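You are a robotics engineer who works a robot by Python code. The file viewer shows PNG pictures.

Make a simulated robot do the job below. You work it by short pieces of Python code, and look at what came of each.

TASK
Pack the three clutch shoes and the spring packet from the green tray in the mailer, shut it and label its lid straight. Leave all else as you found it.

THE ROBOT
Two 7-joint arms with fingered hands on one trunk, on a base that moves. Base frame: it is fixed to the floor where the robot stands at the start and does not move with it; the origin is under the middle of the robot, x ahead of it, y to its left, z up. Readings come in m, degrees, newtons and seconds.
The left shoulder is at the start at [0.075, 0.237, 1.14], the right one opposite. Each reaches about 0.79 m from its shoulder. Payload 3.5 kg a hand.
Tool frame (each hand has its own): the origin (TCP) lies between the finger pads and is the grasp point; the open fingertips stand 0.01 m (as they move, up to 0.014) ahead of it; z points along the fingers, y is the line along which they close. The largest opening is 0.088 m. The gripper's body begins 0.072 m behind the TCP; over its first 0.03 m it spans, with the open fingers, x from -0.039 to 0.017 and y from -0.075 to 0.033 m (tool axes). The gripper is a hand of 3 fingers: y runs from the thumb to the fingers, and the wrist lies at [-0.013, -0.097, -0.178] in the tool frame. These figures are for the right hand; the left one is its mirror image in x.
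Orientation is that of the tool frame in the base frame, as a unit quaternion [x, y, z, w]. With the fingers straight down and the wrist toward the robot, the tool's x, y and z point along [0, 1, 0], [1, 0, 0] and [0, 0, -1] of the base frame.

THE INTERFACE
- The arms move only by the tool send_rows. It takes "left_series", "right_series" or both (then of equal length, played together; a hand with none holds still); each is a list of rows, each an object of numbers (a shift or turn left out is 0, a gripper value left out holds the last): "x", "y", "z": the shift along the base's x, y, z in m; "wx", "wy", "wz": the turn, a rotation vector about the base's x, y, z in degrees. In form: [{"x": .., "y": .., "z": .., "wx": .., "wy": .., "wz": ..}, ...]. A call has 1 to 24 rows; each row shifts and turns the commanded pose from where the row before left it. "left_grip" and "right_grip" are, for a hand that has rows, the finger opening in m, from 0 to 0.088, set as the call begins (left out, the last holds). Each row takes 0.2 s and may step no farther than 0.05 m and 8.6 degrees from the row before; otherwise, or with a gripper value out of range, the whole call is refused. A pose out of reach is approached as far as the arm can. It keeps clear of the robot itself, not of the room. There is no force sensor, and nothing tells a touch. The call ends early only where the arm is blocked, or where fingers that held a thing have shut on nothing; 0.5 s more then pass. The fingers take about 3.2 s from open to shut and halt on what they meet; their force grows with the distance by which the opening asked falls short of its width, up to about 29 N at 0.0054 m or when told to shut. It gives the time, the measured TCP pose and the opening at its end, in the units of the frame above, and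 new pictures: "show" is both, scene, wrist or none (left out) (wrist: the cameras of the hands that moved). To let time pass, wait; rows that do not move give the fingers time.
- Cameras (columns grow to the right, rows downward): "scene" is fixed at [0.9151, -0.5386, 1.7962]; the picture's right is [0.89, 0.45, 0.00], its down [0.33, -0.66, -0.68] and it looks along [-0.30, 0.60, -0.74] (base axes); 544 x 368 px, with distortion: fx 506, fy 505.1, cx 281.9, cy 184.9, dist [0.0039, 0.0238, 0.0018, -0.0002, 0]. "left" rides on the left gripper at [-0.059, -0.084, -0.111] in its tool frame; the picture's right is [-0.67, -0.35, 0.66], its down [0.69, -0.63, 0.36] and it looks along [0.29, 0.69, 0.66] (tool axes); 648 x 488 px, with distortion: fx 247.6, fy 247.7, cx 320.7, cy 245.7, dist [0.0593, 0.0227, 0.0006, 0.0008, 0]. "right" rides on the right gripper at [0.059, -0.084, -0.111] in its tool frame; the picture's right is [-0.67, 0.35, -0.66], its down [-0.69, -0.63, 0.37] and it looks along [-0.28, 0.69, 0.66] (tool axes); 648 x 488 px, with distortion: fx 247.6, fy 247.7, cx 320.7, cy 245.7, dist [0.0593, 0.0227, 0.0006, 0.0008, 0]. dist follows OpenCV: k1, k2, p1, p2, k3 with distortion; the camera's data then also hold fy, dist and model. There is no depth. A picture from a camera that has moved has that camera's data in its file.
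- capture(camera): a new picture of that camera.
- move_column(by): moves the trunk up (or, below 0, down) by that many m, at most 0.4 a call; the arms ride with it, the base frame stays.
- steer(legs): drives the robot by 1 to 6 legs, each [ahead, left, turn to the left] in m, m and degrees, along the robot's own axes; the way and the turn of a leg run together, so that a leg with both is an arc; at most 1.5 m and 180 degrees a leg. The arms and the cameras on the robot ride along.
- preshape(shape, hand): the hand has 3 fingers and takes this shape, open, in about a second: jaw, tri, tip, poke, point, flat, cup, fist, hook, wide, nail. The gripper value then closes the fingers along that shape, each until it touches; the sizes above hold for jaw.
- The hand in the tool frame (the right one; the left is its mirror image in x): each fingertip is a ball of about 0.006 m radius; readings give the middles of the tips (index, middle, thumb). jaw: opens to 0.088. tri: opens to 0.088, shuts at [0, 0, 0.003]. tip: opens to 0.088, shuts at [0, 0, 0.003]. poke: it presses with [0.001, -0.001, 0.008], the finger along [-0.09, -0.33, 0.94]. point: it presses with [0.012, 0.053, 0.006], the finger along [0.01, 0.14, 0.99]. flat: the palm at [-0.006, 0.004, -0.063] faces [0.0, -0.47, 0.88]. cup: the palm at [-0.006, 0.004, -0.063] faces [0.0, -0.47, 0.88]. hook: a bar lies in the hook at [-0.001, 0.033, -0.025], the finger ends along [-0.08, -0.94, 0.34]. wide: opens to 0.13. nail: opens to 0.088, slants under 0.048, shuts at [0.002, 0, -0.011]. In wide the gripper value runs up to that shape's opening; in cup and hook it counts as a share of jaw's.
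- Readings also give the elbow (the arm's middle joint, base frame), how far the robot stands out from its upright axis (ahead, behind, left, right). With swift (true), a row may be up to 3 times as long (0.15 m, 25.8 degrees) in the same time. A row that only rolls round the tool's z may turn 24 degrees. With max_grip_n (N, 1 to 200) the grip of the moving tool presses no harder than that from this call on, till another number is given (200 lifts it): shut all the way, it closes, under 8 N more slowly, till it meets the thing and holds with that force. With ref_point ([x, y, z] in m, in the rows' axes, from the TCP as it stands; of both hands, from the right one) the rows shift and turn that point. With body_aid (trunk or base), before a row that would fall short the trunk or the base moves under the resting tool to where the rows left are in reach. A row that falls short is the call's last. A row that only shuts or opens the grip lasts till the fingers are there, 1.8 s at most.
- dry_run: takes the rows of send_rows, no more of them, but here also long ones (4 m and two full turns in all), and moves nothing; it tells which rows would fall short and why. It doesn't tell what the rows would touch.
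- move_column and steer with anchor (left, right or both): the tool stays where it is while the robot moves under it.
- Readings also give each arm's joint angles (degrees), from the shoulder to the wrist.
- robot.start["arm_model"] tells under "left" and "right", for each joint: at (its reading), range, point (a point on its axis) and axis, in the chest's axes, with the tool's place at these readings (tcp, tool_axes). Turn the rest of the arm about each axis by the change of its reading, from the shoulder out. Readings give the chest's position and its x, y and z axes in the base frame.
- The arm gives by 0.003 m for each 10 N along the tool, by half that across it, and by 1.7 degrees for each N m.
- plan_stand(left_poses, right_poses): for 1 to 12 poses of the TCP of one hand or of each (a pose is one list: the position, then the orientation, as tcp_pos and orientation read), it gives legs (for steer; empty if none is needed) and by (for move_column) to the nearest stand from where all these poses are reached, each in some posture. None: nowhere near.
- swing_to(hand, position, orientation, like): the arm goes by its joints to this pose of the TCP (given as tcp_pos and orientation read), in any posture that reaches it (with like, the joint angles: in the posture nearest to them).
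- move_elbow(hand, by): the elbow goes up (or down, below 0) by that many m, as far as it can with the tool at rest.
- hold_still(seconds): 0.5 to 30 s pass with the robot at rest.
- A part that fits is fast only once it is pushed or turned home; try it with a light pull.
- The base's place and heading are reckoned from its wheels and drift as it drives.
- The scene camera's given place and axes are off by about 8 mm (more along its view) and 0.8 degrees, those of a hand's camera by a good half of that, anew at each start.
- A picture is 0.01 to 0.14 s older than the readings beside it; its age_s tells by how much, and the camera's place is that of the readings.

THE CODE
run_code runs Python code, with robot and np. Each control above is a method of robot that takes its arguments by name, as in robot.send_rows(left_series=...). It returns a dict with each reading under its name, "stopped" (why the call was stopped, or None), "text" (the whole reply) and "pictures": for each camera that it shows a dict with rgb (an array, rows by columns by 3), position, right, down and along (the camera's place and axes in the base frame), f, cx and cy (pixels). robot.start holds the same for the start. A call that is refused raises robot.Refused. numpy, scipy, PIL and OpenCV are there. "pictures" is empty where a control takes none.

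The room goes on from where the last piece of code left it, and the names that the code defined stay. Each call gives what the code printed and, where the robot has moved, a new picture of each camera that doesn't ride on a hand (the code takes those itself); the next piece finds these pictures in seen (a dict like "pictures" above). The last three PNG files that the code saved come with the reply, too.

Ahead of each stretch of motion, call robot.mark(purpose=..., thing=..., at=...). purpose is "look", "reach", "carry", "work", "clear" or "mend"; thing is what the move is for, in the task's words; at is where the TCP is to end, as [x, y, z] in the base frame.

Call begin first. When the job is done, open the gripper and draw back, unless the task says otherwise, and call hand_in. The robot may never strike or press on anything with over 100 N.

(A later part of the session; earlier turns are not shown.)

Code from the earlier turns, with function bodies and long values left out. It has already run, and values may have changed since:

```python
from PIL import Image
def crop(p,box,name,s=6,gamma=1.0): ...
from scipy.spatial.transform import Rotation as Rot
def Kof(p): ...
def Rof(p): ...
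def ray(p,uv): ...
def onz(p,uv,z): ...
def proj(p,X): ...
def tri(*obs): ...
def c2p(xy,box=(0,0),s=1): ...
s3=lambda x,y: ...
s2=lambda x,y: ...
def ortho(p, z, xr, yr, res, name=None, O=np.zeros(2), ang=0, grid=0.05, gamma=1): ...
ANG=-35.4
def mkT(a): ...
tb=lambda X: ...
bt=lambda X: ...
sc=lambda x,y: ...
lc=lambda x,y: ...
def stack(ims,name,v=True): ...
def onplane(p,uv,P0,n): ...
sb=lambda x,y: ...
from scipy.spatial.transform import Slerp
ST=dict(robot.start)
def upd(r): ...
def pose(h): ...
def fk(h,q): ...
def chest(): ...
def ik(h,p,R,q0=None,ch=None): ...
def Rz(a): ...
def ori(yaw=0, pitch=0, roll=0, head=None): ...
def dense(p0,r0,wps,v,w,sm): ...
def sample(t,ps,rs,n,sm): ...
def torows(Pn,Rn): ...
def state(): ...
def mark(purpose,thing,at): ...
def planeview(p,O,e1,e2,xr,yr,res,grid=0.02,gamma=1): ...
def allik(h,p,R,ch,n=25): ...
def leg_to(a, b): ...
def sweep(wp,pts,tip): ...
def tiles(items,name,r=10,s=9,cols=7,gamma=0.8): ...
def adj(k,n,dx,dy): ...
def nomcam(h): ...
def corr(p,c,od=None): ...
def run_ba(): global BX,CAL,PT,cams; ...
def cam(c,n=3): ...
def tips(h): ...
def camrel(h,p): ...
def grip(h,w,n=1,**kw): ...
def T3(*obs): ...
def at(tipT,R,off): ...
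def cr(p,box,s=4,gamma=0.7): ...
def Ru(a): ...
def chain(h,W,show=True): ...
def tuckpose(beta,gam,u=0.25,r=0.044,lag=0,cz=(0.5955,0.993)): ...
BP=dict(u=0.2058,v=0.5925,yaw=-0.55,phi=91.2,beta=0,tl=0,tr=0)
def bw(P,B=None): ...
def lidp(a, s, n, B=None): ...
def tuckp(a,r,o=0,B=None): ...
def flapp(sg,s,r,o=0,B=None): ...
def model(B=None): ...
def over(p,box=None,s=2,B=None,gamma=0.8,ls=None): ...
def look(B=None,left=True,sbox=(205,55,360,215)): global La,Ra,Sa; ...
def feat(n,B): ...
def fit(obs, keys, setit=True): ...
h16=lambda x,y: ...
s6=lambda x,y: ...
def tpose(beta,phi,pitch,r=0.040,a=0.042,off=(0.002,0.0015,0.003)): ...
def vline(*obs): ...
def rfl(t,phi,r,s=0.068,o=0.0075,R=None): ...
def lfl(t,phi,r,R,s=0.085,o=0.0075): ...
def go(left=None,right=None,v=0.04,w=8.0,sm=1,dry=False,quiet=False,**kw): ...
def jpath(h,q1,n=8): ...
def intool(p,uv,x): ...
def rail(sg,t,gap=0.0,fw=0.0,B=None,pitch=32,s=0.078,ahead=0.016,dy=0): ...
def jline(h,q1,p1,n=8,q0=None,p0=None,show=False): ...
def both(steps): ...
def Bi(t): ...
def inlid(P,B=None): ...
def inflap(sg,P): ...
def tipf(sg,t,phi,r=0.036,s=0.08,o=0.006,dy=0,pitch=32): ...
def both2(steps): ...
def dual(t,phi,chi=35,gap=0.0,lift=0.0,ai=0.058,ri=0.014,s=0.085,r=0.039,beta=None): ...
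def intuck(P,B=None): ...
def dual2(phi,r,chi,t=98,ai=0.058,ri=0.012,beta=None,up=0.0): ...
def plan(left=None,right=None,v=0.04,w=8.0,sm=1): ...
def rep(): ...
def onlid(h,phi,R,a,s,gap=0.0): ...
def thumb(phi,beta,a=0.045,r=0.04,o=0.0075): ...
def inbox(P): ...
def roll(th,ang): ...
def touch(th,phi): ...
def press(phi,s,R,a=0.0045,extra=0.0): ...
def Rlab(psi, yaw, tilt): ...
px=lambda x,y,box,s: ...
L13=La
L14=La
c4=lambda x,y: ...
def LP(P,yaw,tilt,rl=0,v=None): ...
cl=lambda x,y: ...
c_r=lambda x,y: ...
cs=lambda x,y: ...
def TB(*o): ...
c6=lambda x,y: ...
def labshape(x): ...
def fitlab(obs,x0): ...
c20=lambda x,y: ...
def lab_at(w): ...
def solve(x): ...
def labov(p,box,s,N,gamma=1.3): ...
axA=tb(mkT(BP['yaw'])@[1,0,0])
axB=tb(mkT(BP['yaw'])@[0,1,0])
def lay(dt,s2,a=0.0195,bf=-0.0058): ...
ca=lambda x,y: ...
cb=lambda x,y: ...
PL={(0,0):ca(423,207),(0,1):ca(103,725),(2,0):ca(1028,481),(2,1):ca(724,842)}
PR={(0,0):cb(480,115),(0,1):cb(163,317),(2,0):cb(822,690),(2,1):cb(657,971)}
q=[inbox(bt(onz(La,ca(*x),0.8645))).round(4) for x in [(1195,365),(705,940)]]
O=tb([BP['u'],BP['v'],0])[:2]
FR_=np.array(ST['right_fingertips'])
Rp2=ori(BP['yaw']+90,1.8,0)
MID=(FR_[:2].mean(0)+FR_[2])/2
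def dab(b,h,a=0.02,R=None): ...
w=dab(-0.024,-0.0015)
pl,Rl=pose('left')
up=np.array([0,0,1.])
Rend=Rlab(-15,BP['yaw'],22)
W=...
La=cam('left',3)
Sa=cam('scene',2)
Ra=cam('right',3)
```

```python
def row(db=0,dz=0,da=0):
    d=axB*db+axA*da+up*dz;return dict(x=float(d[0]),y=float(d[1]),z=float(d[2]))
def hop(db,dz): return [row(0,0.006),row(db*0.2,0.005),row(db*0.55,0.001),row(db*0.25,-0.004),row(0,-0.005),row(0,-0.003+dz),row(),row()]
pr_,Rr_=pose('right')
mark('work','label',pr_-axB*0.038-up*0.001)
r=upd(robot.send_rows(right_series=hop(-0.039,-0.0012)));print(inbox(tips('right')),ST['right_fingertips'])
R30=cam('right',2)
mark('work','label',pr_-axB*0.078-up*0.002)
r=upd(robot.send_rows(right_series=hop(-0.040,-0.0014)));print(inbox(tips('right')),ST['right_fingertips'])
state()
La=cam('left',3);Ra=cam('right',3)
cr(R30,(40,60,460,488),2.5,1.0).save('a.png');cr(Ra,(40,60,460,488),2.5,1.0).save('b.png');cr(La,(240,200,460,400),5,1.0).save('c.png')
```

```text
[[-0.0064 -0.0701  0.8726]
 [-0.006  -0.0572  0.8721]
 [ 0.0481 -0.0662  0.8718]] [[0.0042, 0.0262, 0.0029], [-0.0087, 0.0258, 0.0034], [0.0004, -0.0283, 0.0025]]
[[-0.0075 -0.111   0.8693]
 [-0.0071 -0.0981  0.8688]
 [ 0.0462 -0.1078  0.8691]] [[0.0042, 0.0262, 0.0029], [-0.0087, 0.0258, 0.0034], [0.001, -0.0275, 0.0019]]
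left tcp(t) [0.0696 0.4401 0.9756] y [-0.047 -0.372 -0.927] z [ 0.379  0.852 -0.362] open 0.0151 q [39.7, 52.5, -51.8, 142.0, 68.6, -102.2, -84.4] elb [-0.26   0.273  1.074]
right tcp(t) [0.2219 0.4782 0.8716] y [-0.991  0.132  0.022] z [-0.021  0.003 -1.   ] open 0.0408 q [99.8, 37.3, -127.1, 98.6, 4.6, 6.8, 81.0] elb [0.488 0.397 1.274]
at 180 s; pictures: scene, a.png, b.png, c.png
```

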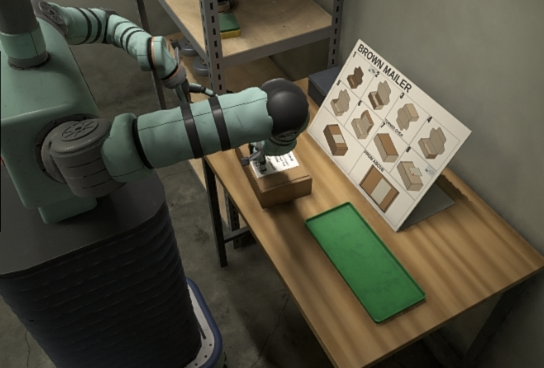

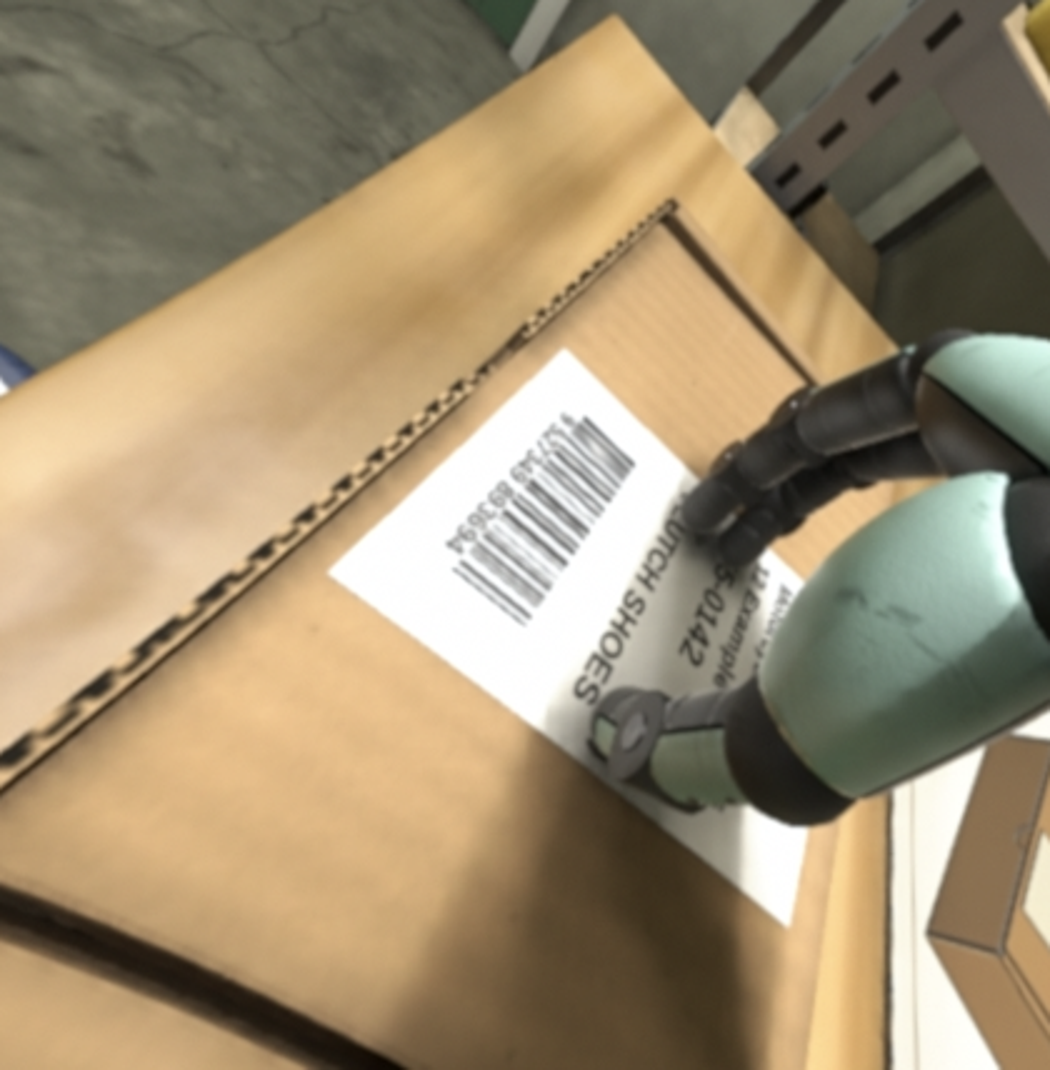

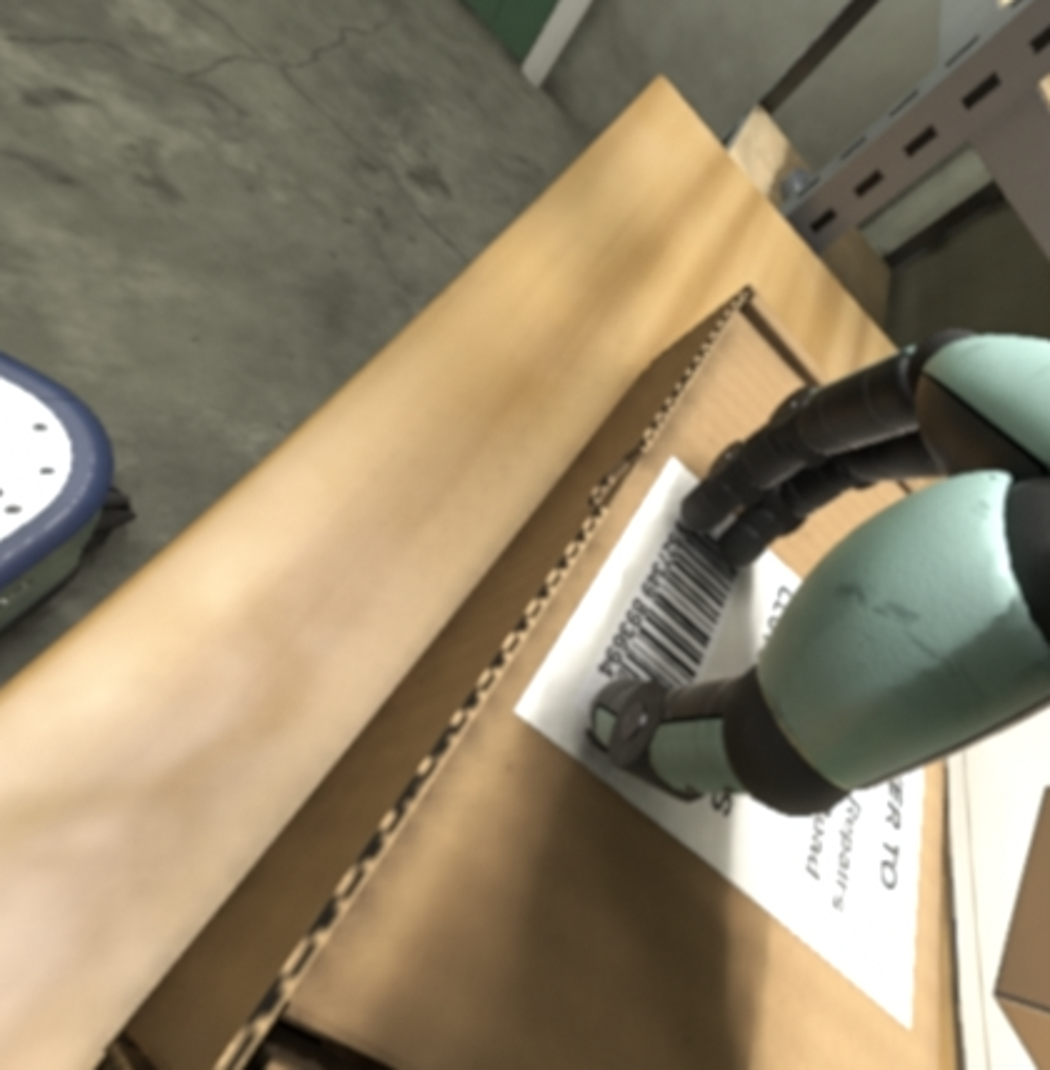

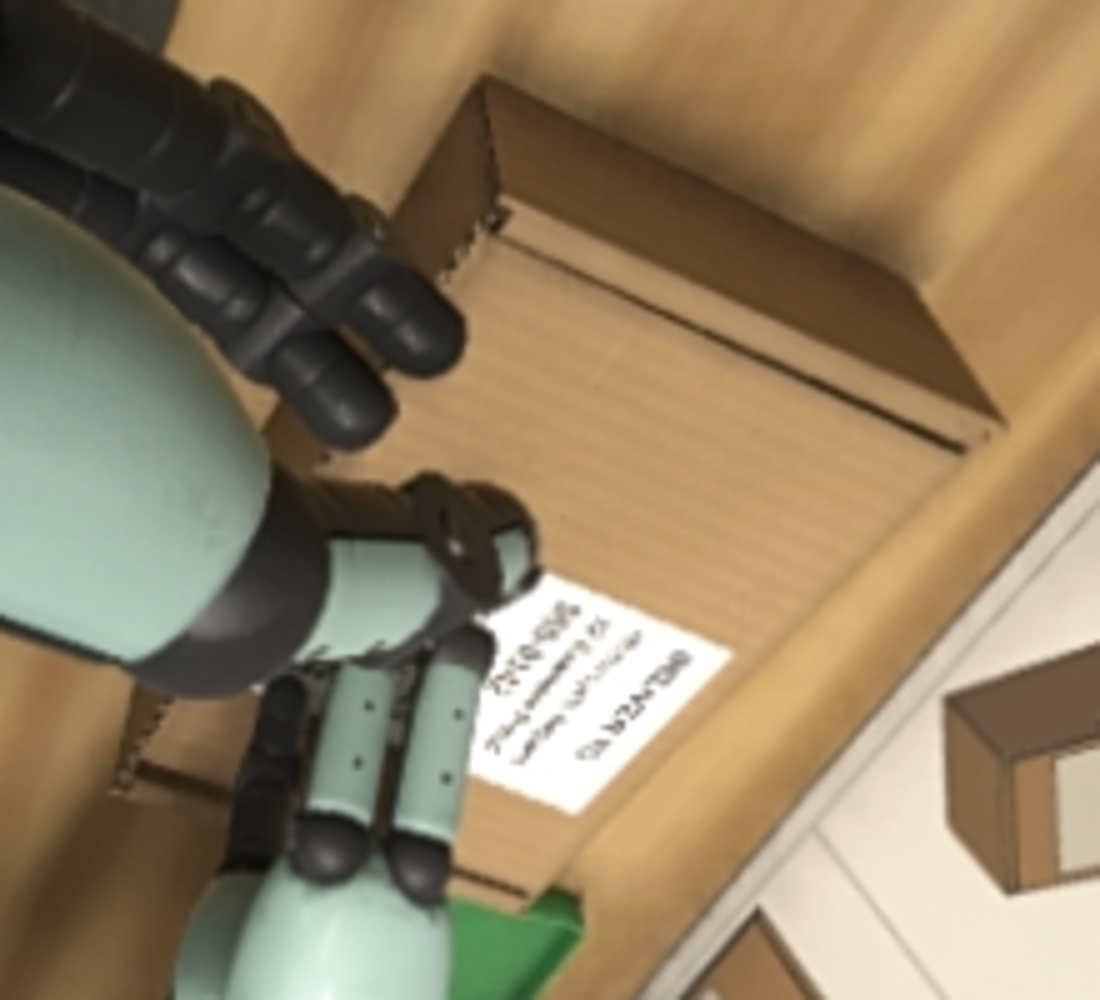

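```python
R31=Ra
r=upd(robot.send_rows(right_series=[row(0,-0.0013),row(0,-0.0012),row()]));print(inbox(tips('right')),ST['right_fingertips']);state()
Ra=cam('right',3)
ims=[cr(p,(280,230,370,310),6,1.0) for p in (R30,R31,Ra)]+[cr(p,(240,310,330,390),6,1.0) for p in (R30,R31,Ra)]
im=Image.new('RGB',(540*3,480*2))
for i,x in enumerate(ims): im.paste(x,(540*(i%3),480*(i//3)))
im.save('a.png')
```

```text
[[-0.0075 -0.1114  0.8689]
 [-0.0071 -0.0985  0.8684]
 [ 0.0447 -0.1079  0.8684]] [[0.0042, 0.0262, 0.0029], [-0.0087, 0.0258, 0.0034], [0.0007, -0.026, 0.0024]]
left tcp(t) [0.0683 0.4411 0.9756] y [-0.046 -0.37  -0.928] z [ 0.38   0.853 -0.358] open 0.0151 q [39.7, 52.5, -51.8, 141.9, 68.6, -102.2, -84.4] elb [-0.262  0.272  1.074]
right tcp(t) [0.2219 0.4777 0.8713] y [-0.991  0.132  0.018] z [-0.017  0.006 -1.   ] open 0.0407 q [99.9, 37.1, -127.3, 98.4, 4.7, 6.8, 81.1] elb [0.487 0.397 1.272]
at 180 s; pictures: scene, a.png
```

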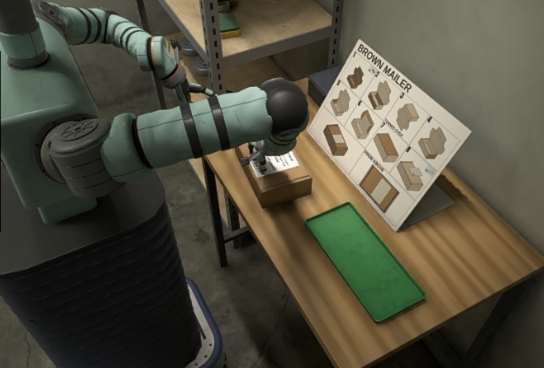

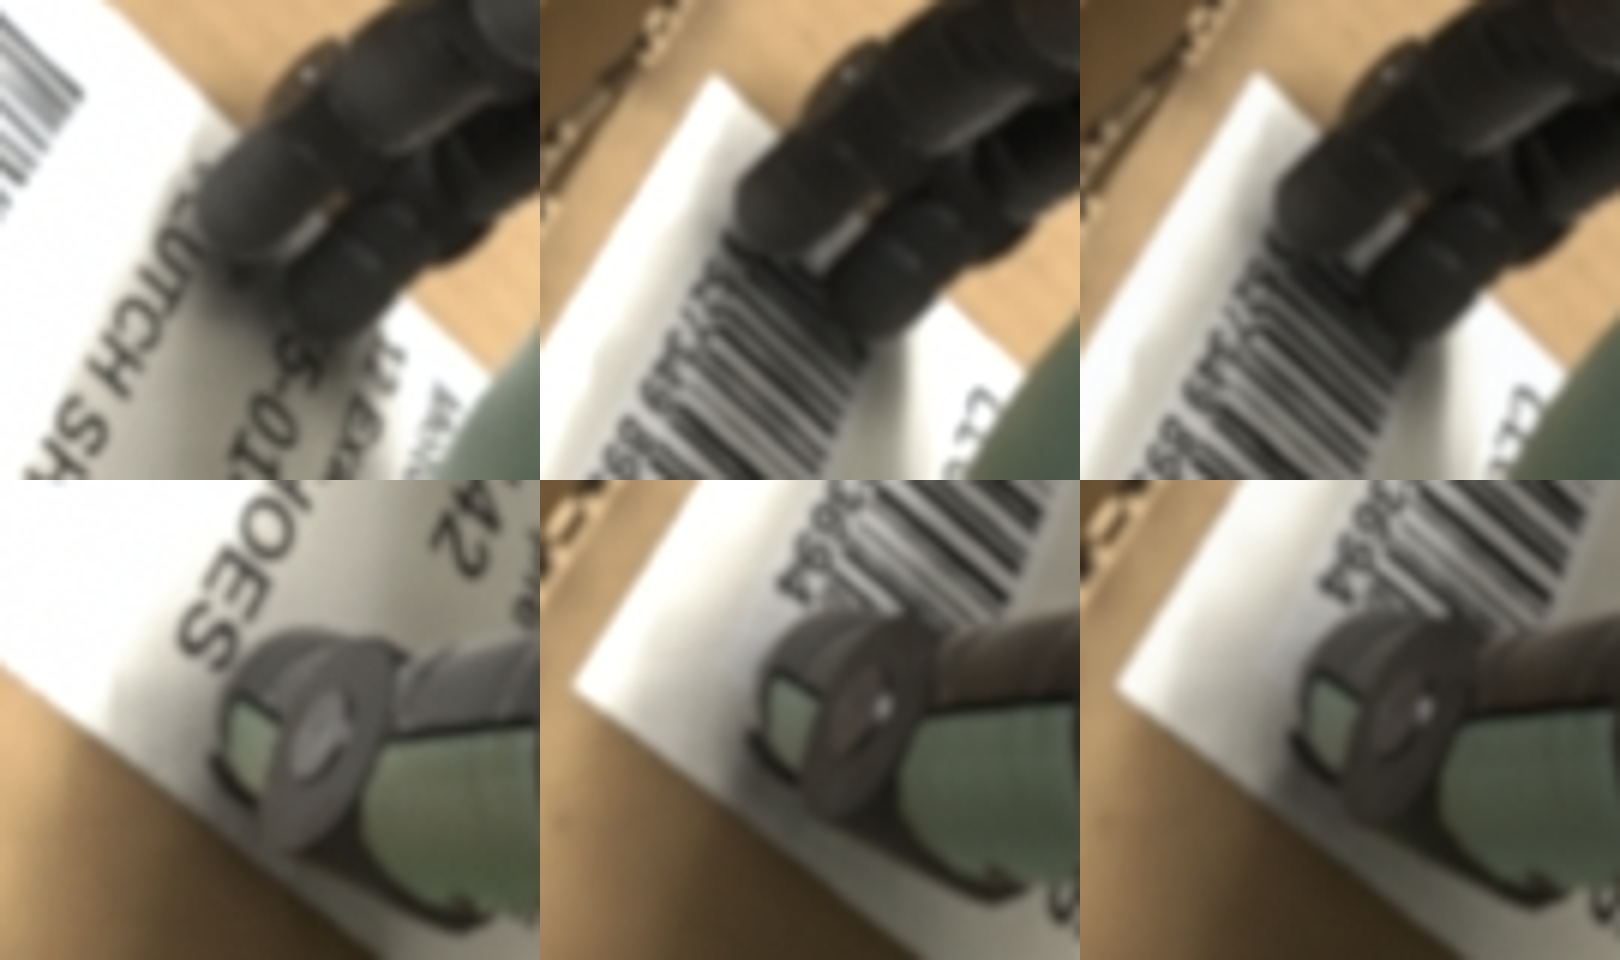

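```python
pr_,Rr_=pose('right');th=Rr_.apply(ST['right_fingertips'][2])
def rrow(deg,dz=0):
    w=-axB*deg;return dict(x=0.0,y=0.0,z=float(dz),wx=float(w[0]),wy=float(w[1]),wz=0.0)
print(bt((Rot.from_rotvec(-axB*np.radians(3))*Rr_).apply([0,1,0])))
mark('work','label',pr_-up*0.001)
r=upd(robot.send_rows(right_series=[rrow(1.5,0.001),rrow(1.5,0.001),row()],ref_point=[float(x) for x in th]));print(inbox(tips('right')),ST['right_fingertips']);state()
R32=Ra;Ra=cam('right',3)
ims=[cr(p,(280,230,370,310),6,0.8) for p in (R32,Ra)]+[cr(p,(240,310,330,390),6,0.8) for p in (R32,Ra)]
im=Image.new('RGB',(540*2,480*2))
for i,x in enumerate(ims): im.paste(x,(540*(i%2),480*(i//2)))
im.save('a.png')
```

```text
[-0.9907  0.1316 -0.0343]
[[-0.0065 -0.1107  0.869 ]
 [-0.0065 -0.0968  0.8696]
 [ 0.046  -0.1043  0.8705]] [[0.0049, 0.0254, 0.0024], [-0.009, 0.0254, 0.0019], [-0.0014, -0.0271, 0.0017]]
left tcp(t) [0.0683 0.4414 0.9756] y [-0.047 -0.37  -0.928] z [ 0.379  0.853 -0.359] open 0.0151 q [39.8, 52.5, -51.8, 141.9, 68.6, -102.2, -84.4] elb [-0.262  0.272  1.074]
right tcp(t) [0.2222 0.4792 0.8718] y [-0.992  0.129 -0.013] z [ 0.014  0.003 -1.   ] open 0.04 q [101.9, 35.1, -129.2, 98.1, 5.6, 6.7, 82.4] elb [0.475 0.397 1.279]
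at 181 s; pictures: scene, a.png
```

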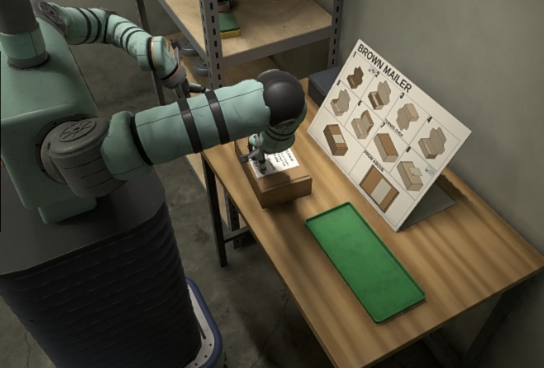

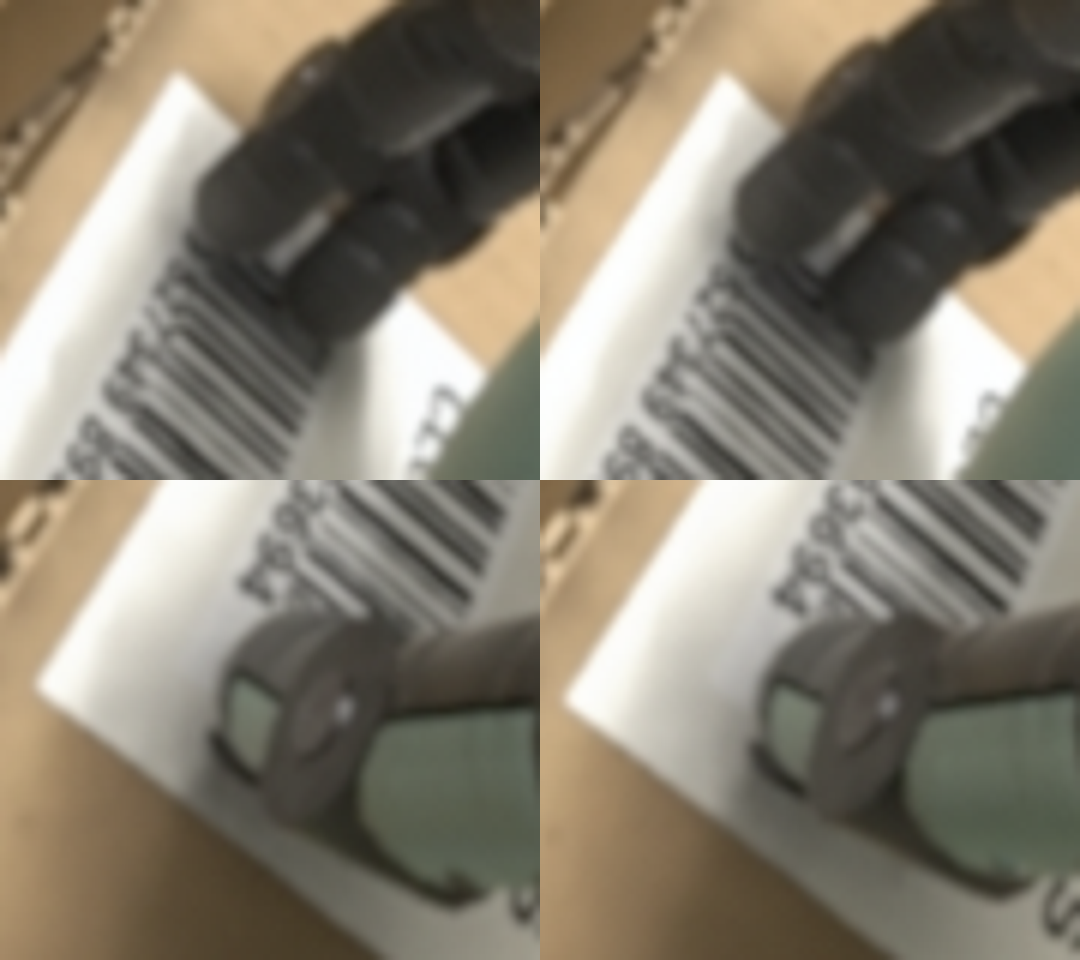

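```python
cr(L13,(275,225,470,360),6,gamma=5).save('a.png');cr(L14,(275,220,440,345),7,gamma=5).save('b.png')
ortho(R30,0.8635,(-0.04,0.08),(-0.14,0.01),0.00015,'c.png',O=O,ang=ANG+BP['yaw'],grid=0.02,gamma=1.5)
```

```text
at 181 s; pictures: a.png, b.png, c.png
```

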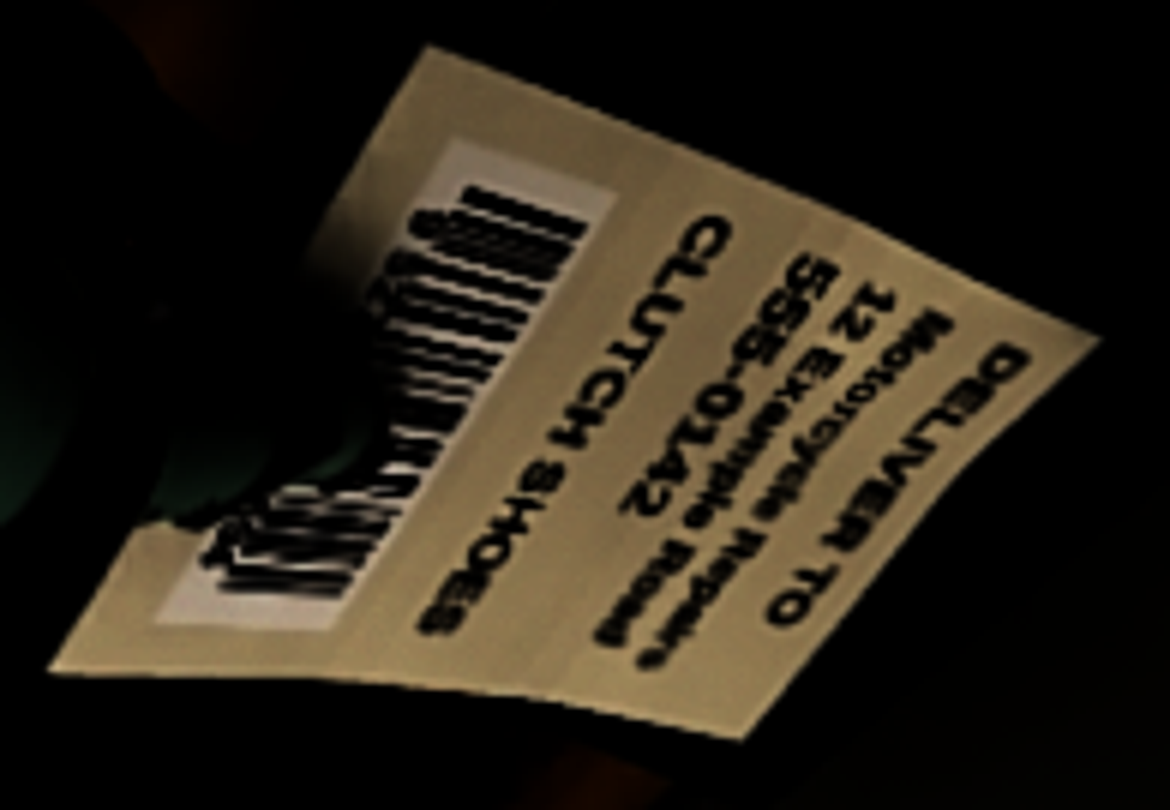

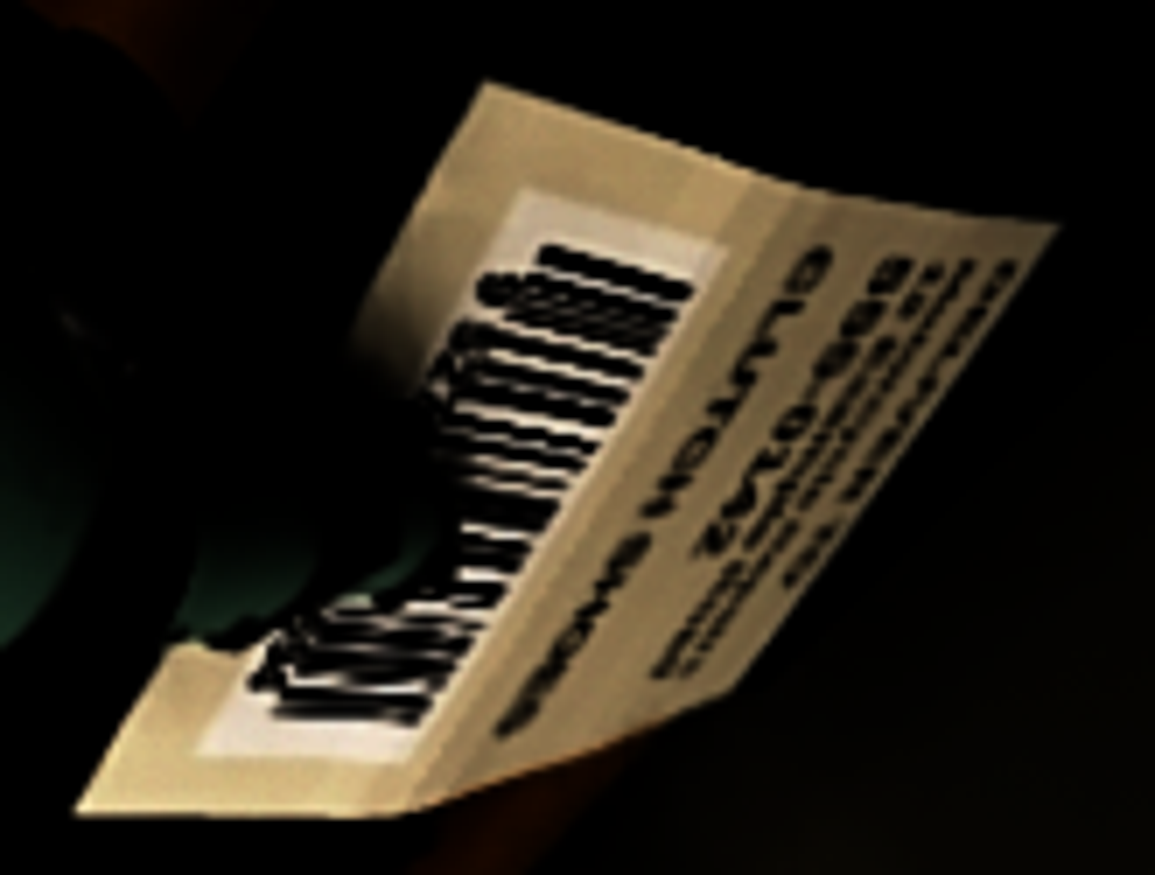

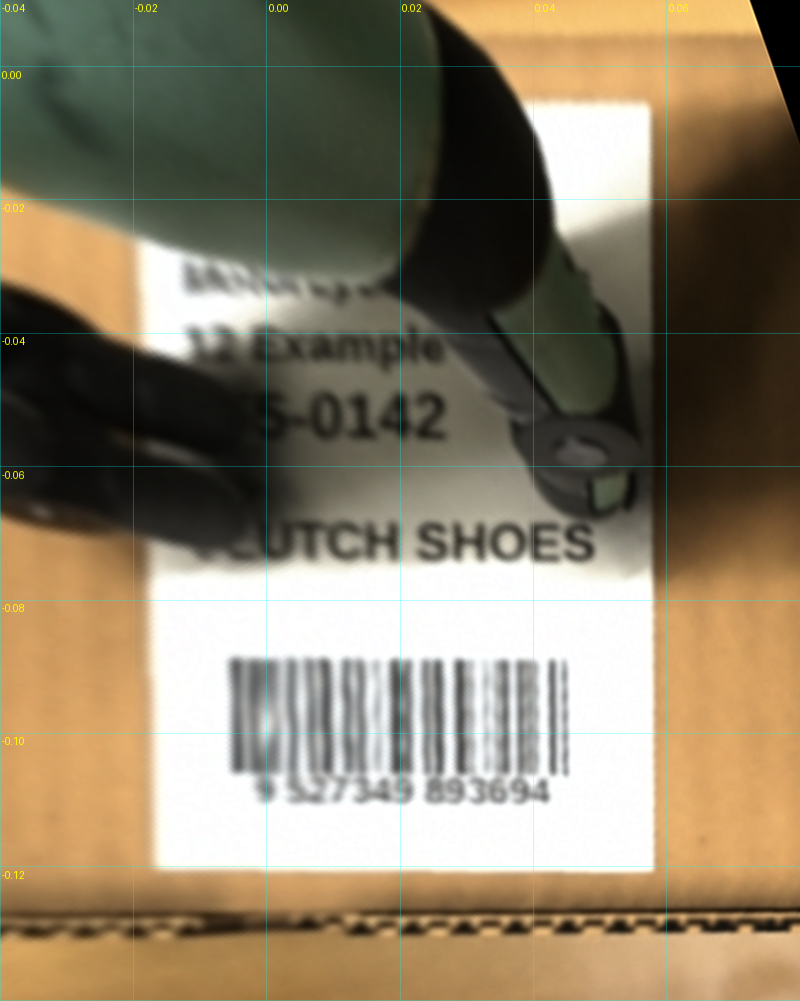

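```python
def hop(db,dz): return [row(0,0.007),row(db*0.15,0.006),row(db*0.55,0.002),row(db*0.3,-0.003),row(0,-0.006),row(0,-0.006+dz),row(),row()]
pr_,Rr_=pose('right')
mark('work','label',pr_+axB*0.040+up*0.002)
r=upd(robot.send_rows(right_series=hop(0.040,0.0025)));print(inbox(tips('right')),ST['right_fingertips'])
mark('work','label',pr_+axB*0.078+up*0.0035)
r=upd(robot.send_rows(right_series=hop(0.038,0.0013)));print(inbox(tips('right')),ST['right_fingertips'])
state()
La=cam('left',3);Ra=cam('right',3)
cr(Ra,(40,60,460,488),2.5,1.0).save('a.png');cr(La,(240,200,460,400),5,1.0).save('b.png')
```

```text
[[-0.0051 -0.0706  0.8708]
 [-0.0056 -0.057   0.87  ]
 [ 0.0468 -0.0651  0.8716]] [[0.0049, 0.0254, 0.0024], [-0.0087, 0.0258, 0.0033], [-0.0005, -0.0266, 0.0022]]
[[-0.0084 -0.0326  0.8723]
 [-0.008  -0.0184  0.8719]
 [ 0.0447 -0.0269  0.8728]] [[0.0052, 0.0265, 0.0021], [-0.009, 0.0261, 0.0026], [-0.0005, -0.0266, 0.0022]]
left tcp(t) [0.0682 0.4414 0.9754] y [-0.047 -0.37  -0.928] z [ 0.379  0.853 -0.359] open 0.0151 q [39.7, 52.5, -51.8, 142.0, 68.6, -102.3, -84.4] elb [-0.262  0.272  1.074]
right tcp(t) [0.2317 0.557  0.8747] y [-0.991  0.132 -0.011] z [ 0.012  0.004 -1.   ] open 0.0406 q [100.2, 30.6, -130.7, 77.8, 2.2, 24.9, 78.4] elb [0.454 0.405 1.264]
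at 185 s; pictures: scene, a.png, b.png
```

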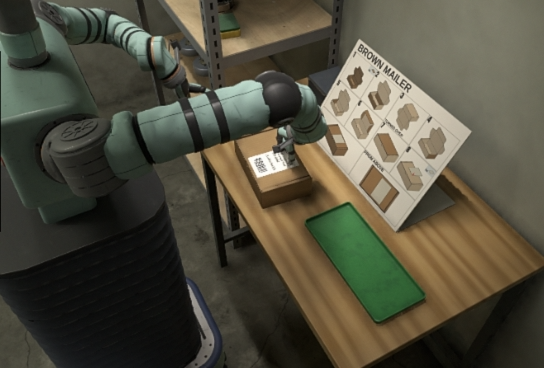

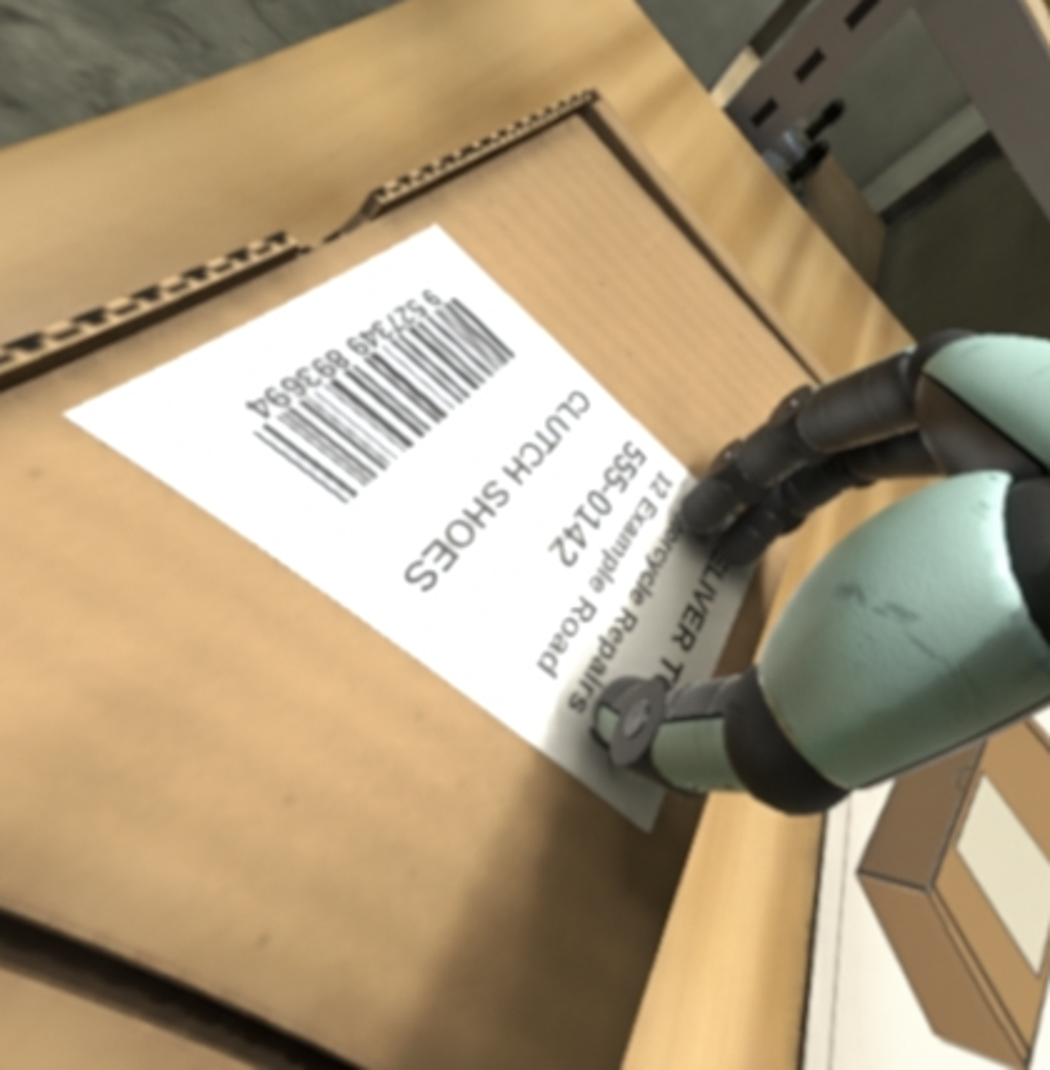

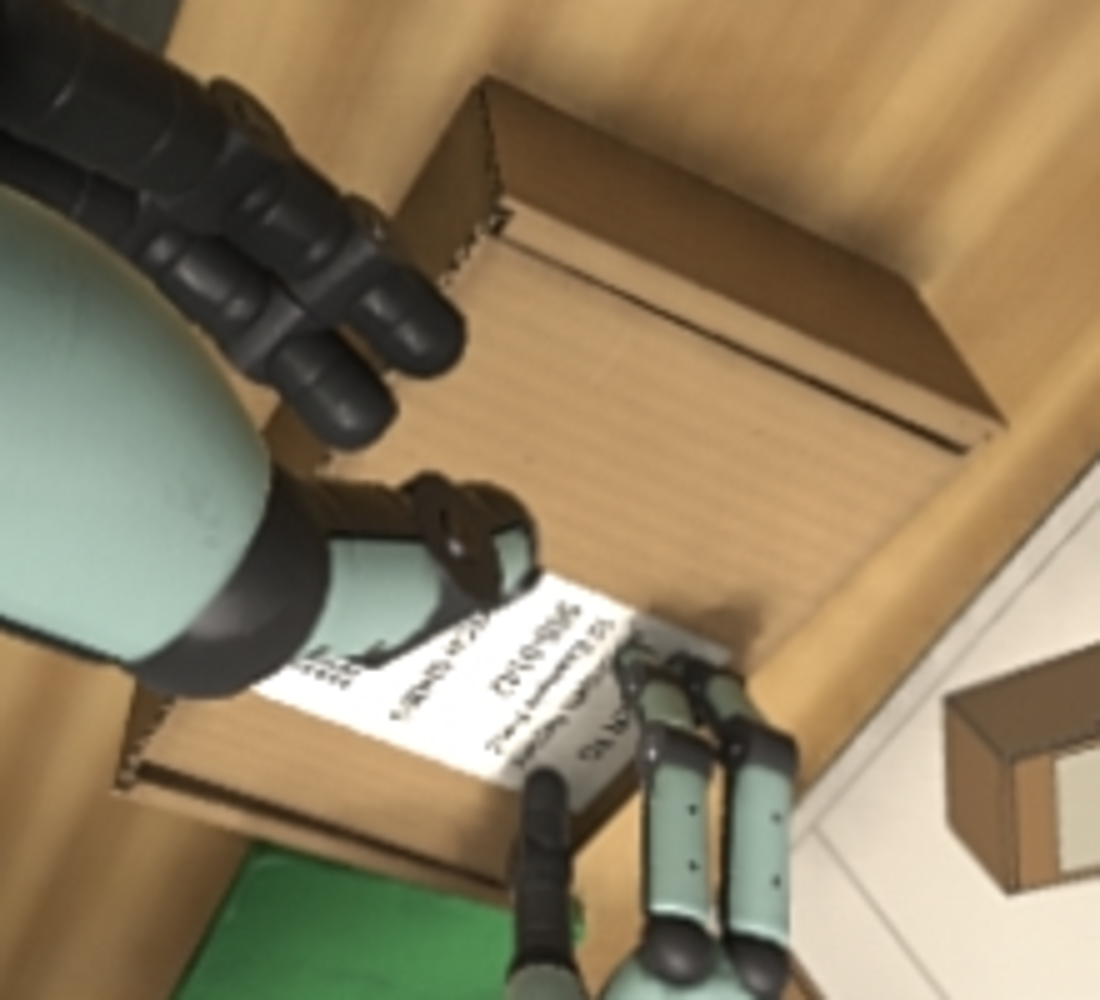

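```python
pr_,Rr_=pose('right');pl,Rl=pose('left')
W=[(pr_+up*0.03,Rr_,0.018),(tb([0.28,0.55,0.965]),Rr_),(tb([0.36,0.535,1.0]),Rr_)]
mark('clear','mailer',W[-1][0])
r=go(right=W,left=[(tb([0.035,0.445,1.02]),Rl)],v=0.025,left_grip=0.088,right_grip=0.088)
print(ST['left_opening'],ST['right_opening'])
La=cam('left',3);Ra=cam('right',3);Sa=cam('scene',5)
ortho(Ra,0.8635,(-0.13,0.13),(-0.15,0.02),0.00024,'a.png',O=O,ang=ANG+BP['yaw'],grid=0.02)
cr(Ra,(0,0,648,488),1.7,0.9).save('b.png')
S0=robot.start['pictures']['scene']
stack([cr(S0,(130,0,544,368),2.2,0.8),cr(Sa,(130,0,544,368),2.2,0.8)],'c.png',v=False)
```

```text
Traceback (most recent call last):
  File "code106", line 4, in <module>
    r=go(right=W,left=[(tb([0.035,0.445,1.02]),Rl)],v=0.025,left_grip=0.088,right_grip=0.088)
  File "code46", line 6, in go
    if 'fall short' in t: raise RuntimeError(t)
                          ^^^^^^^^^^^^^^^^^^^^^
RuntimeError: left hand would fall short: row 9 (row 9: joint 4, 6 at its end (1 is at the shoulder); short by 0.004 m and 0.0 degrees; another posture of the arm reaches the last pose; with body_aid the robot looks for a place from which the rows are in reach)
left fingertips at the last pose, as now bent (base frame): [[0.283, 0.343, 1.005], [0.289, 0.331, 1.007], [0.292, 0.346, 1.032]]
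right fingertips at the last pose, as now bent (base frame): [[0.583, 0.24, 0.991], [0.592, 0.25, 0.992], [0.624, 0.208, 0.993]]
at 185 s; pictures: scene
```

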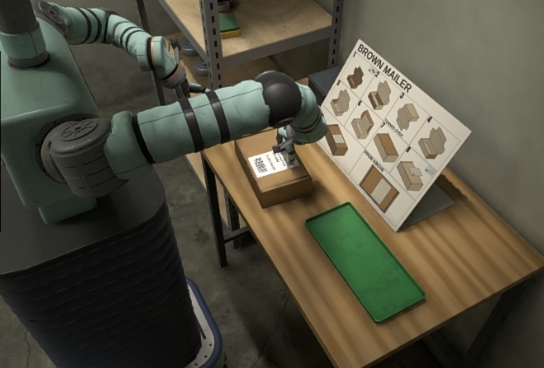

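```python
r=go(right=W,left=[(tb([0.06,0.465,1.015]),Rl)],v=0.022,left_grip=0.088,right_grip=0.088)
print(ST['left_opening'],ST['right_opening'])
La=cam('left',3);Ra=cam('right',3);Sa=cam('scene',5)
ortho(Ra,0.8635,(-0.13,0.13),(-0.15,0.02),0.00024,'a.png',O=O,ang=ANG+BP['yaw'],grid=0.02)
cr(Ra,(0,0,648,488),1.7,0.9).save('b.png')
S0=robot.start['pictures']['scene']
stack([cr(S0,(130,0,544,368),2.2,0.8),cr(Sa,(130,0,544,368),2.2,0.8)],'c.png',v=False)
```

```text
left tcp(t) [0.0605 0.4651 1.0147] y [-0.047 -0.371 -0.927] z [ 0.378  0.853 -0.36 ] open 0.082 q [45.9, 55.7, -46.5, 140.9, 79.5, -102.9, -85.0] elb [-0.265  0.29   1.11 ]
right tcp(t) [0.3618 0.5348 0.995 ] y [-0.991  0.132 -0.023] z [ 0.023 -0.    -1.   ] open 0.0813 q [115.3, 57.8, -135.3, 96.4, -15.5, 37.1, 81.4] elb [0.561 0.341 1.361]
OFF right [ 0.0018 -0.0002 -0.005 ] clock: 188.6
left_tcp_pos: [0.3187, 0.3441, 1.0147]
left_orientation: [0.738, -0.369, 0.306, -0.476]
left_opening: 0.082
left_shape: jaw
left_fingertips: [[-0.0046, 0.05, 0.0015], [0.0084, 0.05, 0.002
0.082 0.0813
at 189 s; pictures: scene, a.png, b.png, c.png
```

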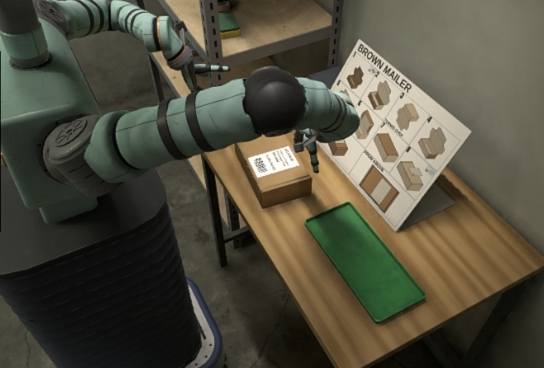

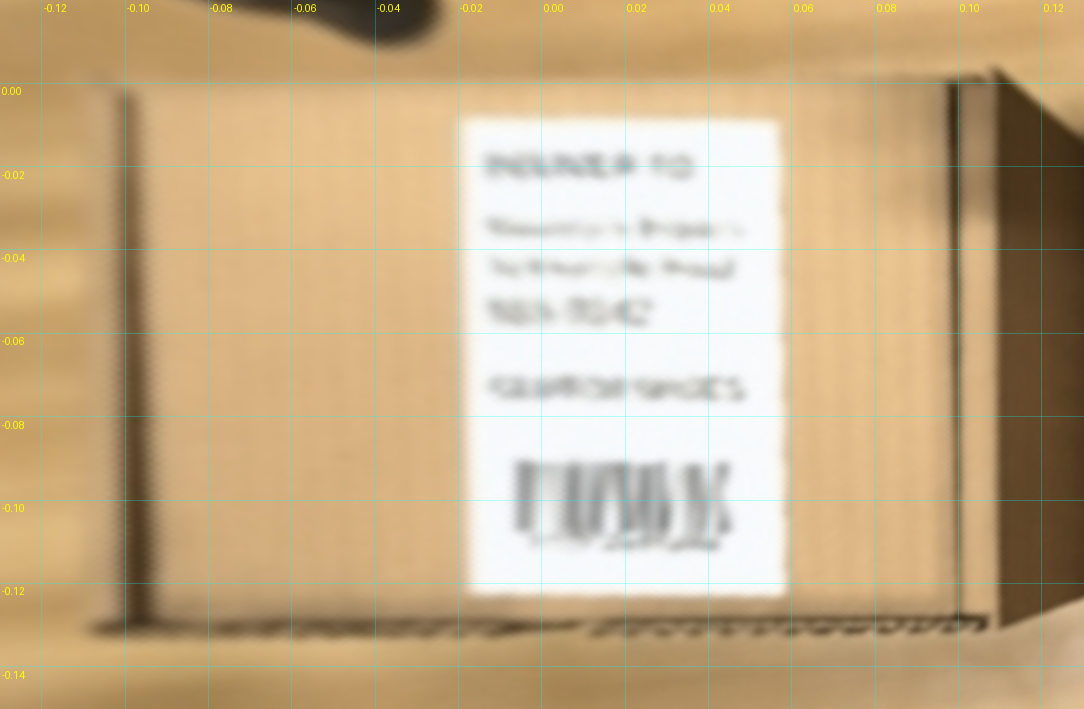

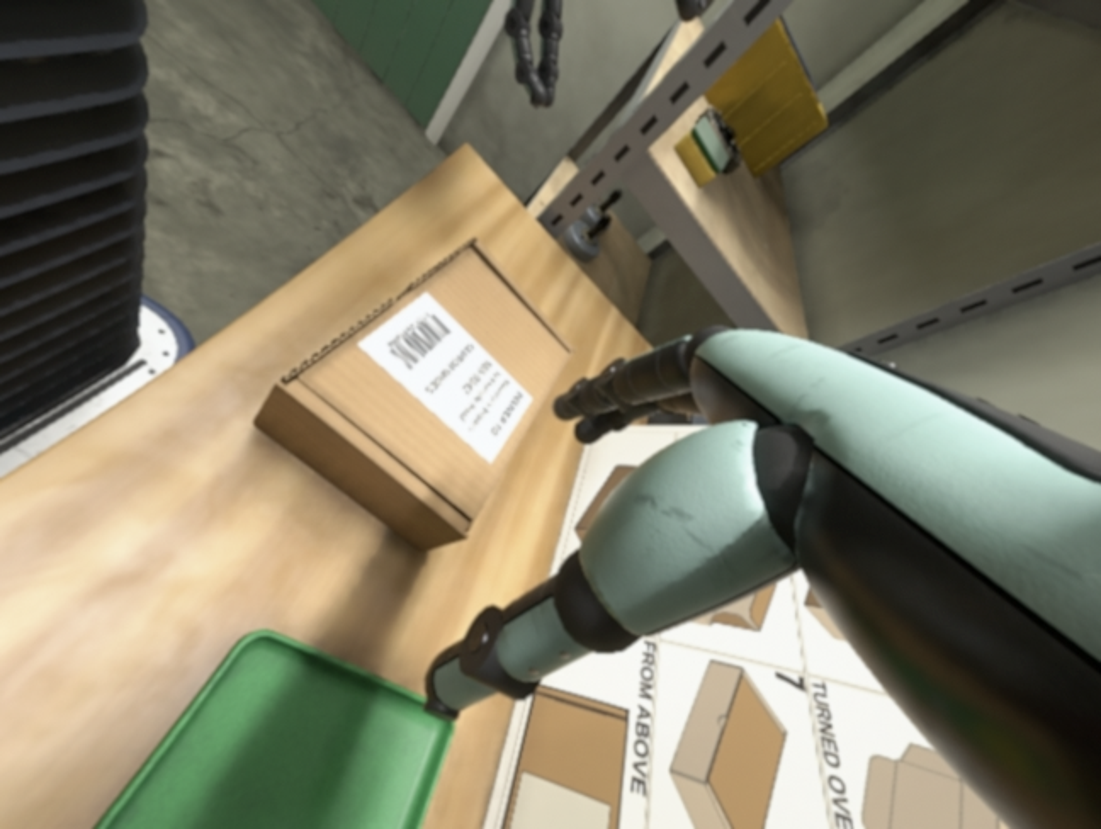

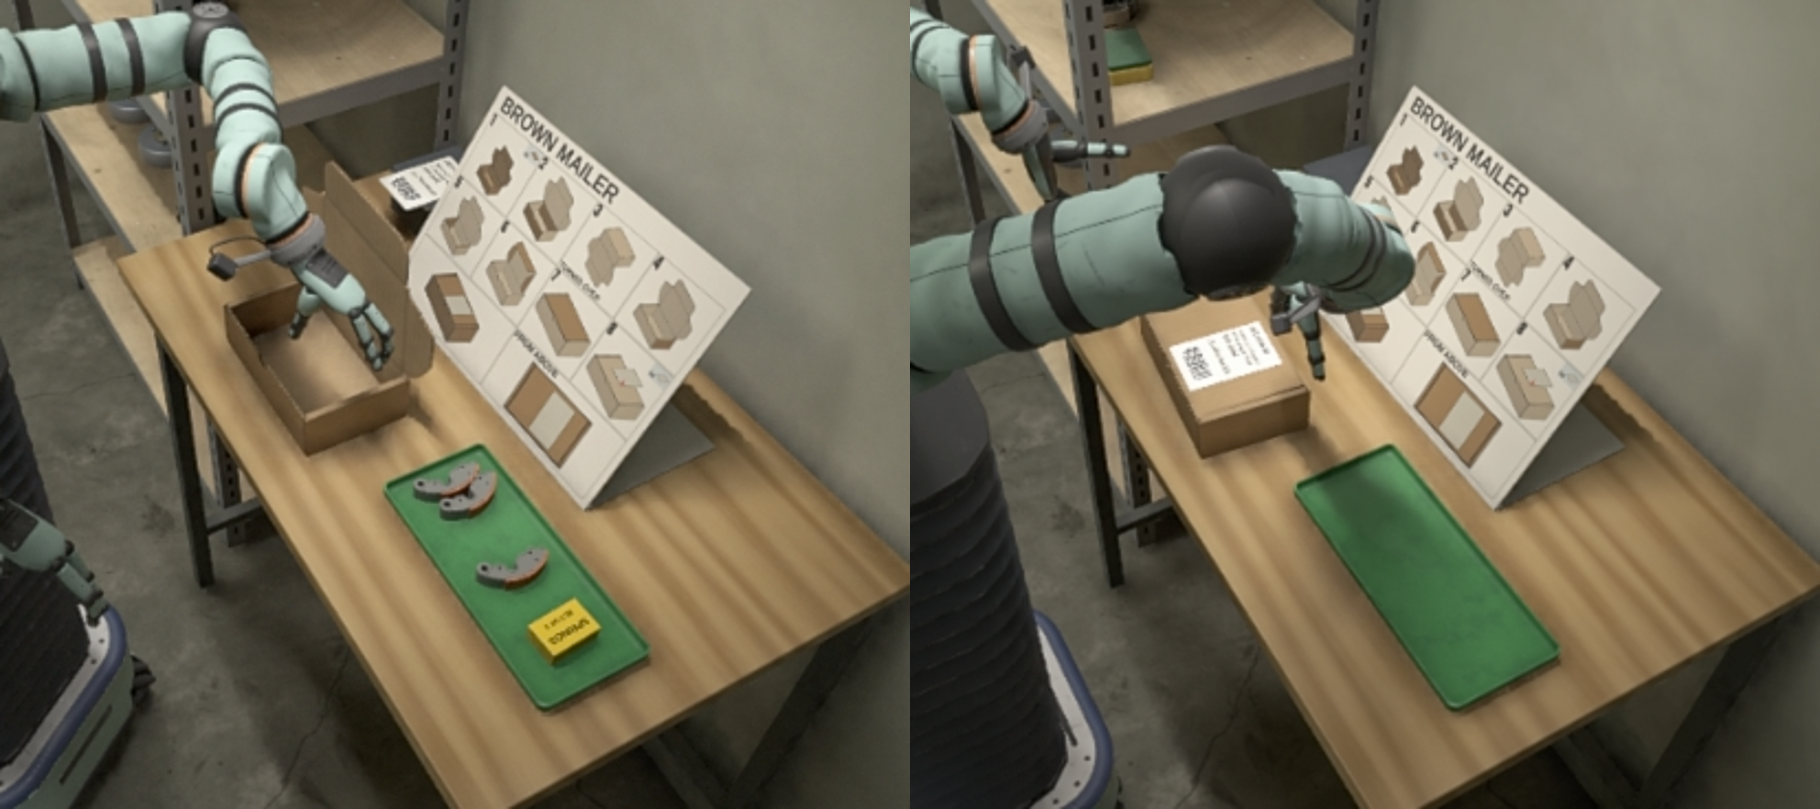

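Request:
hand_in()

```text
Handed in.
```

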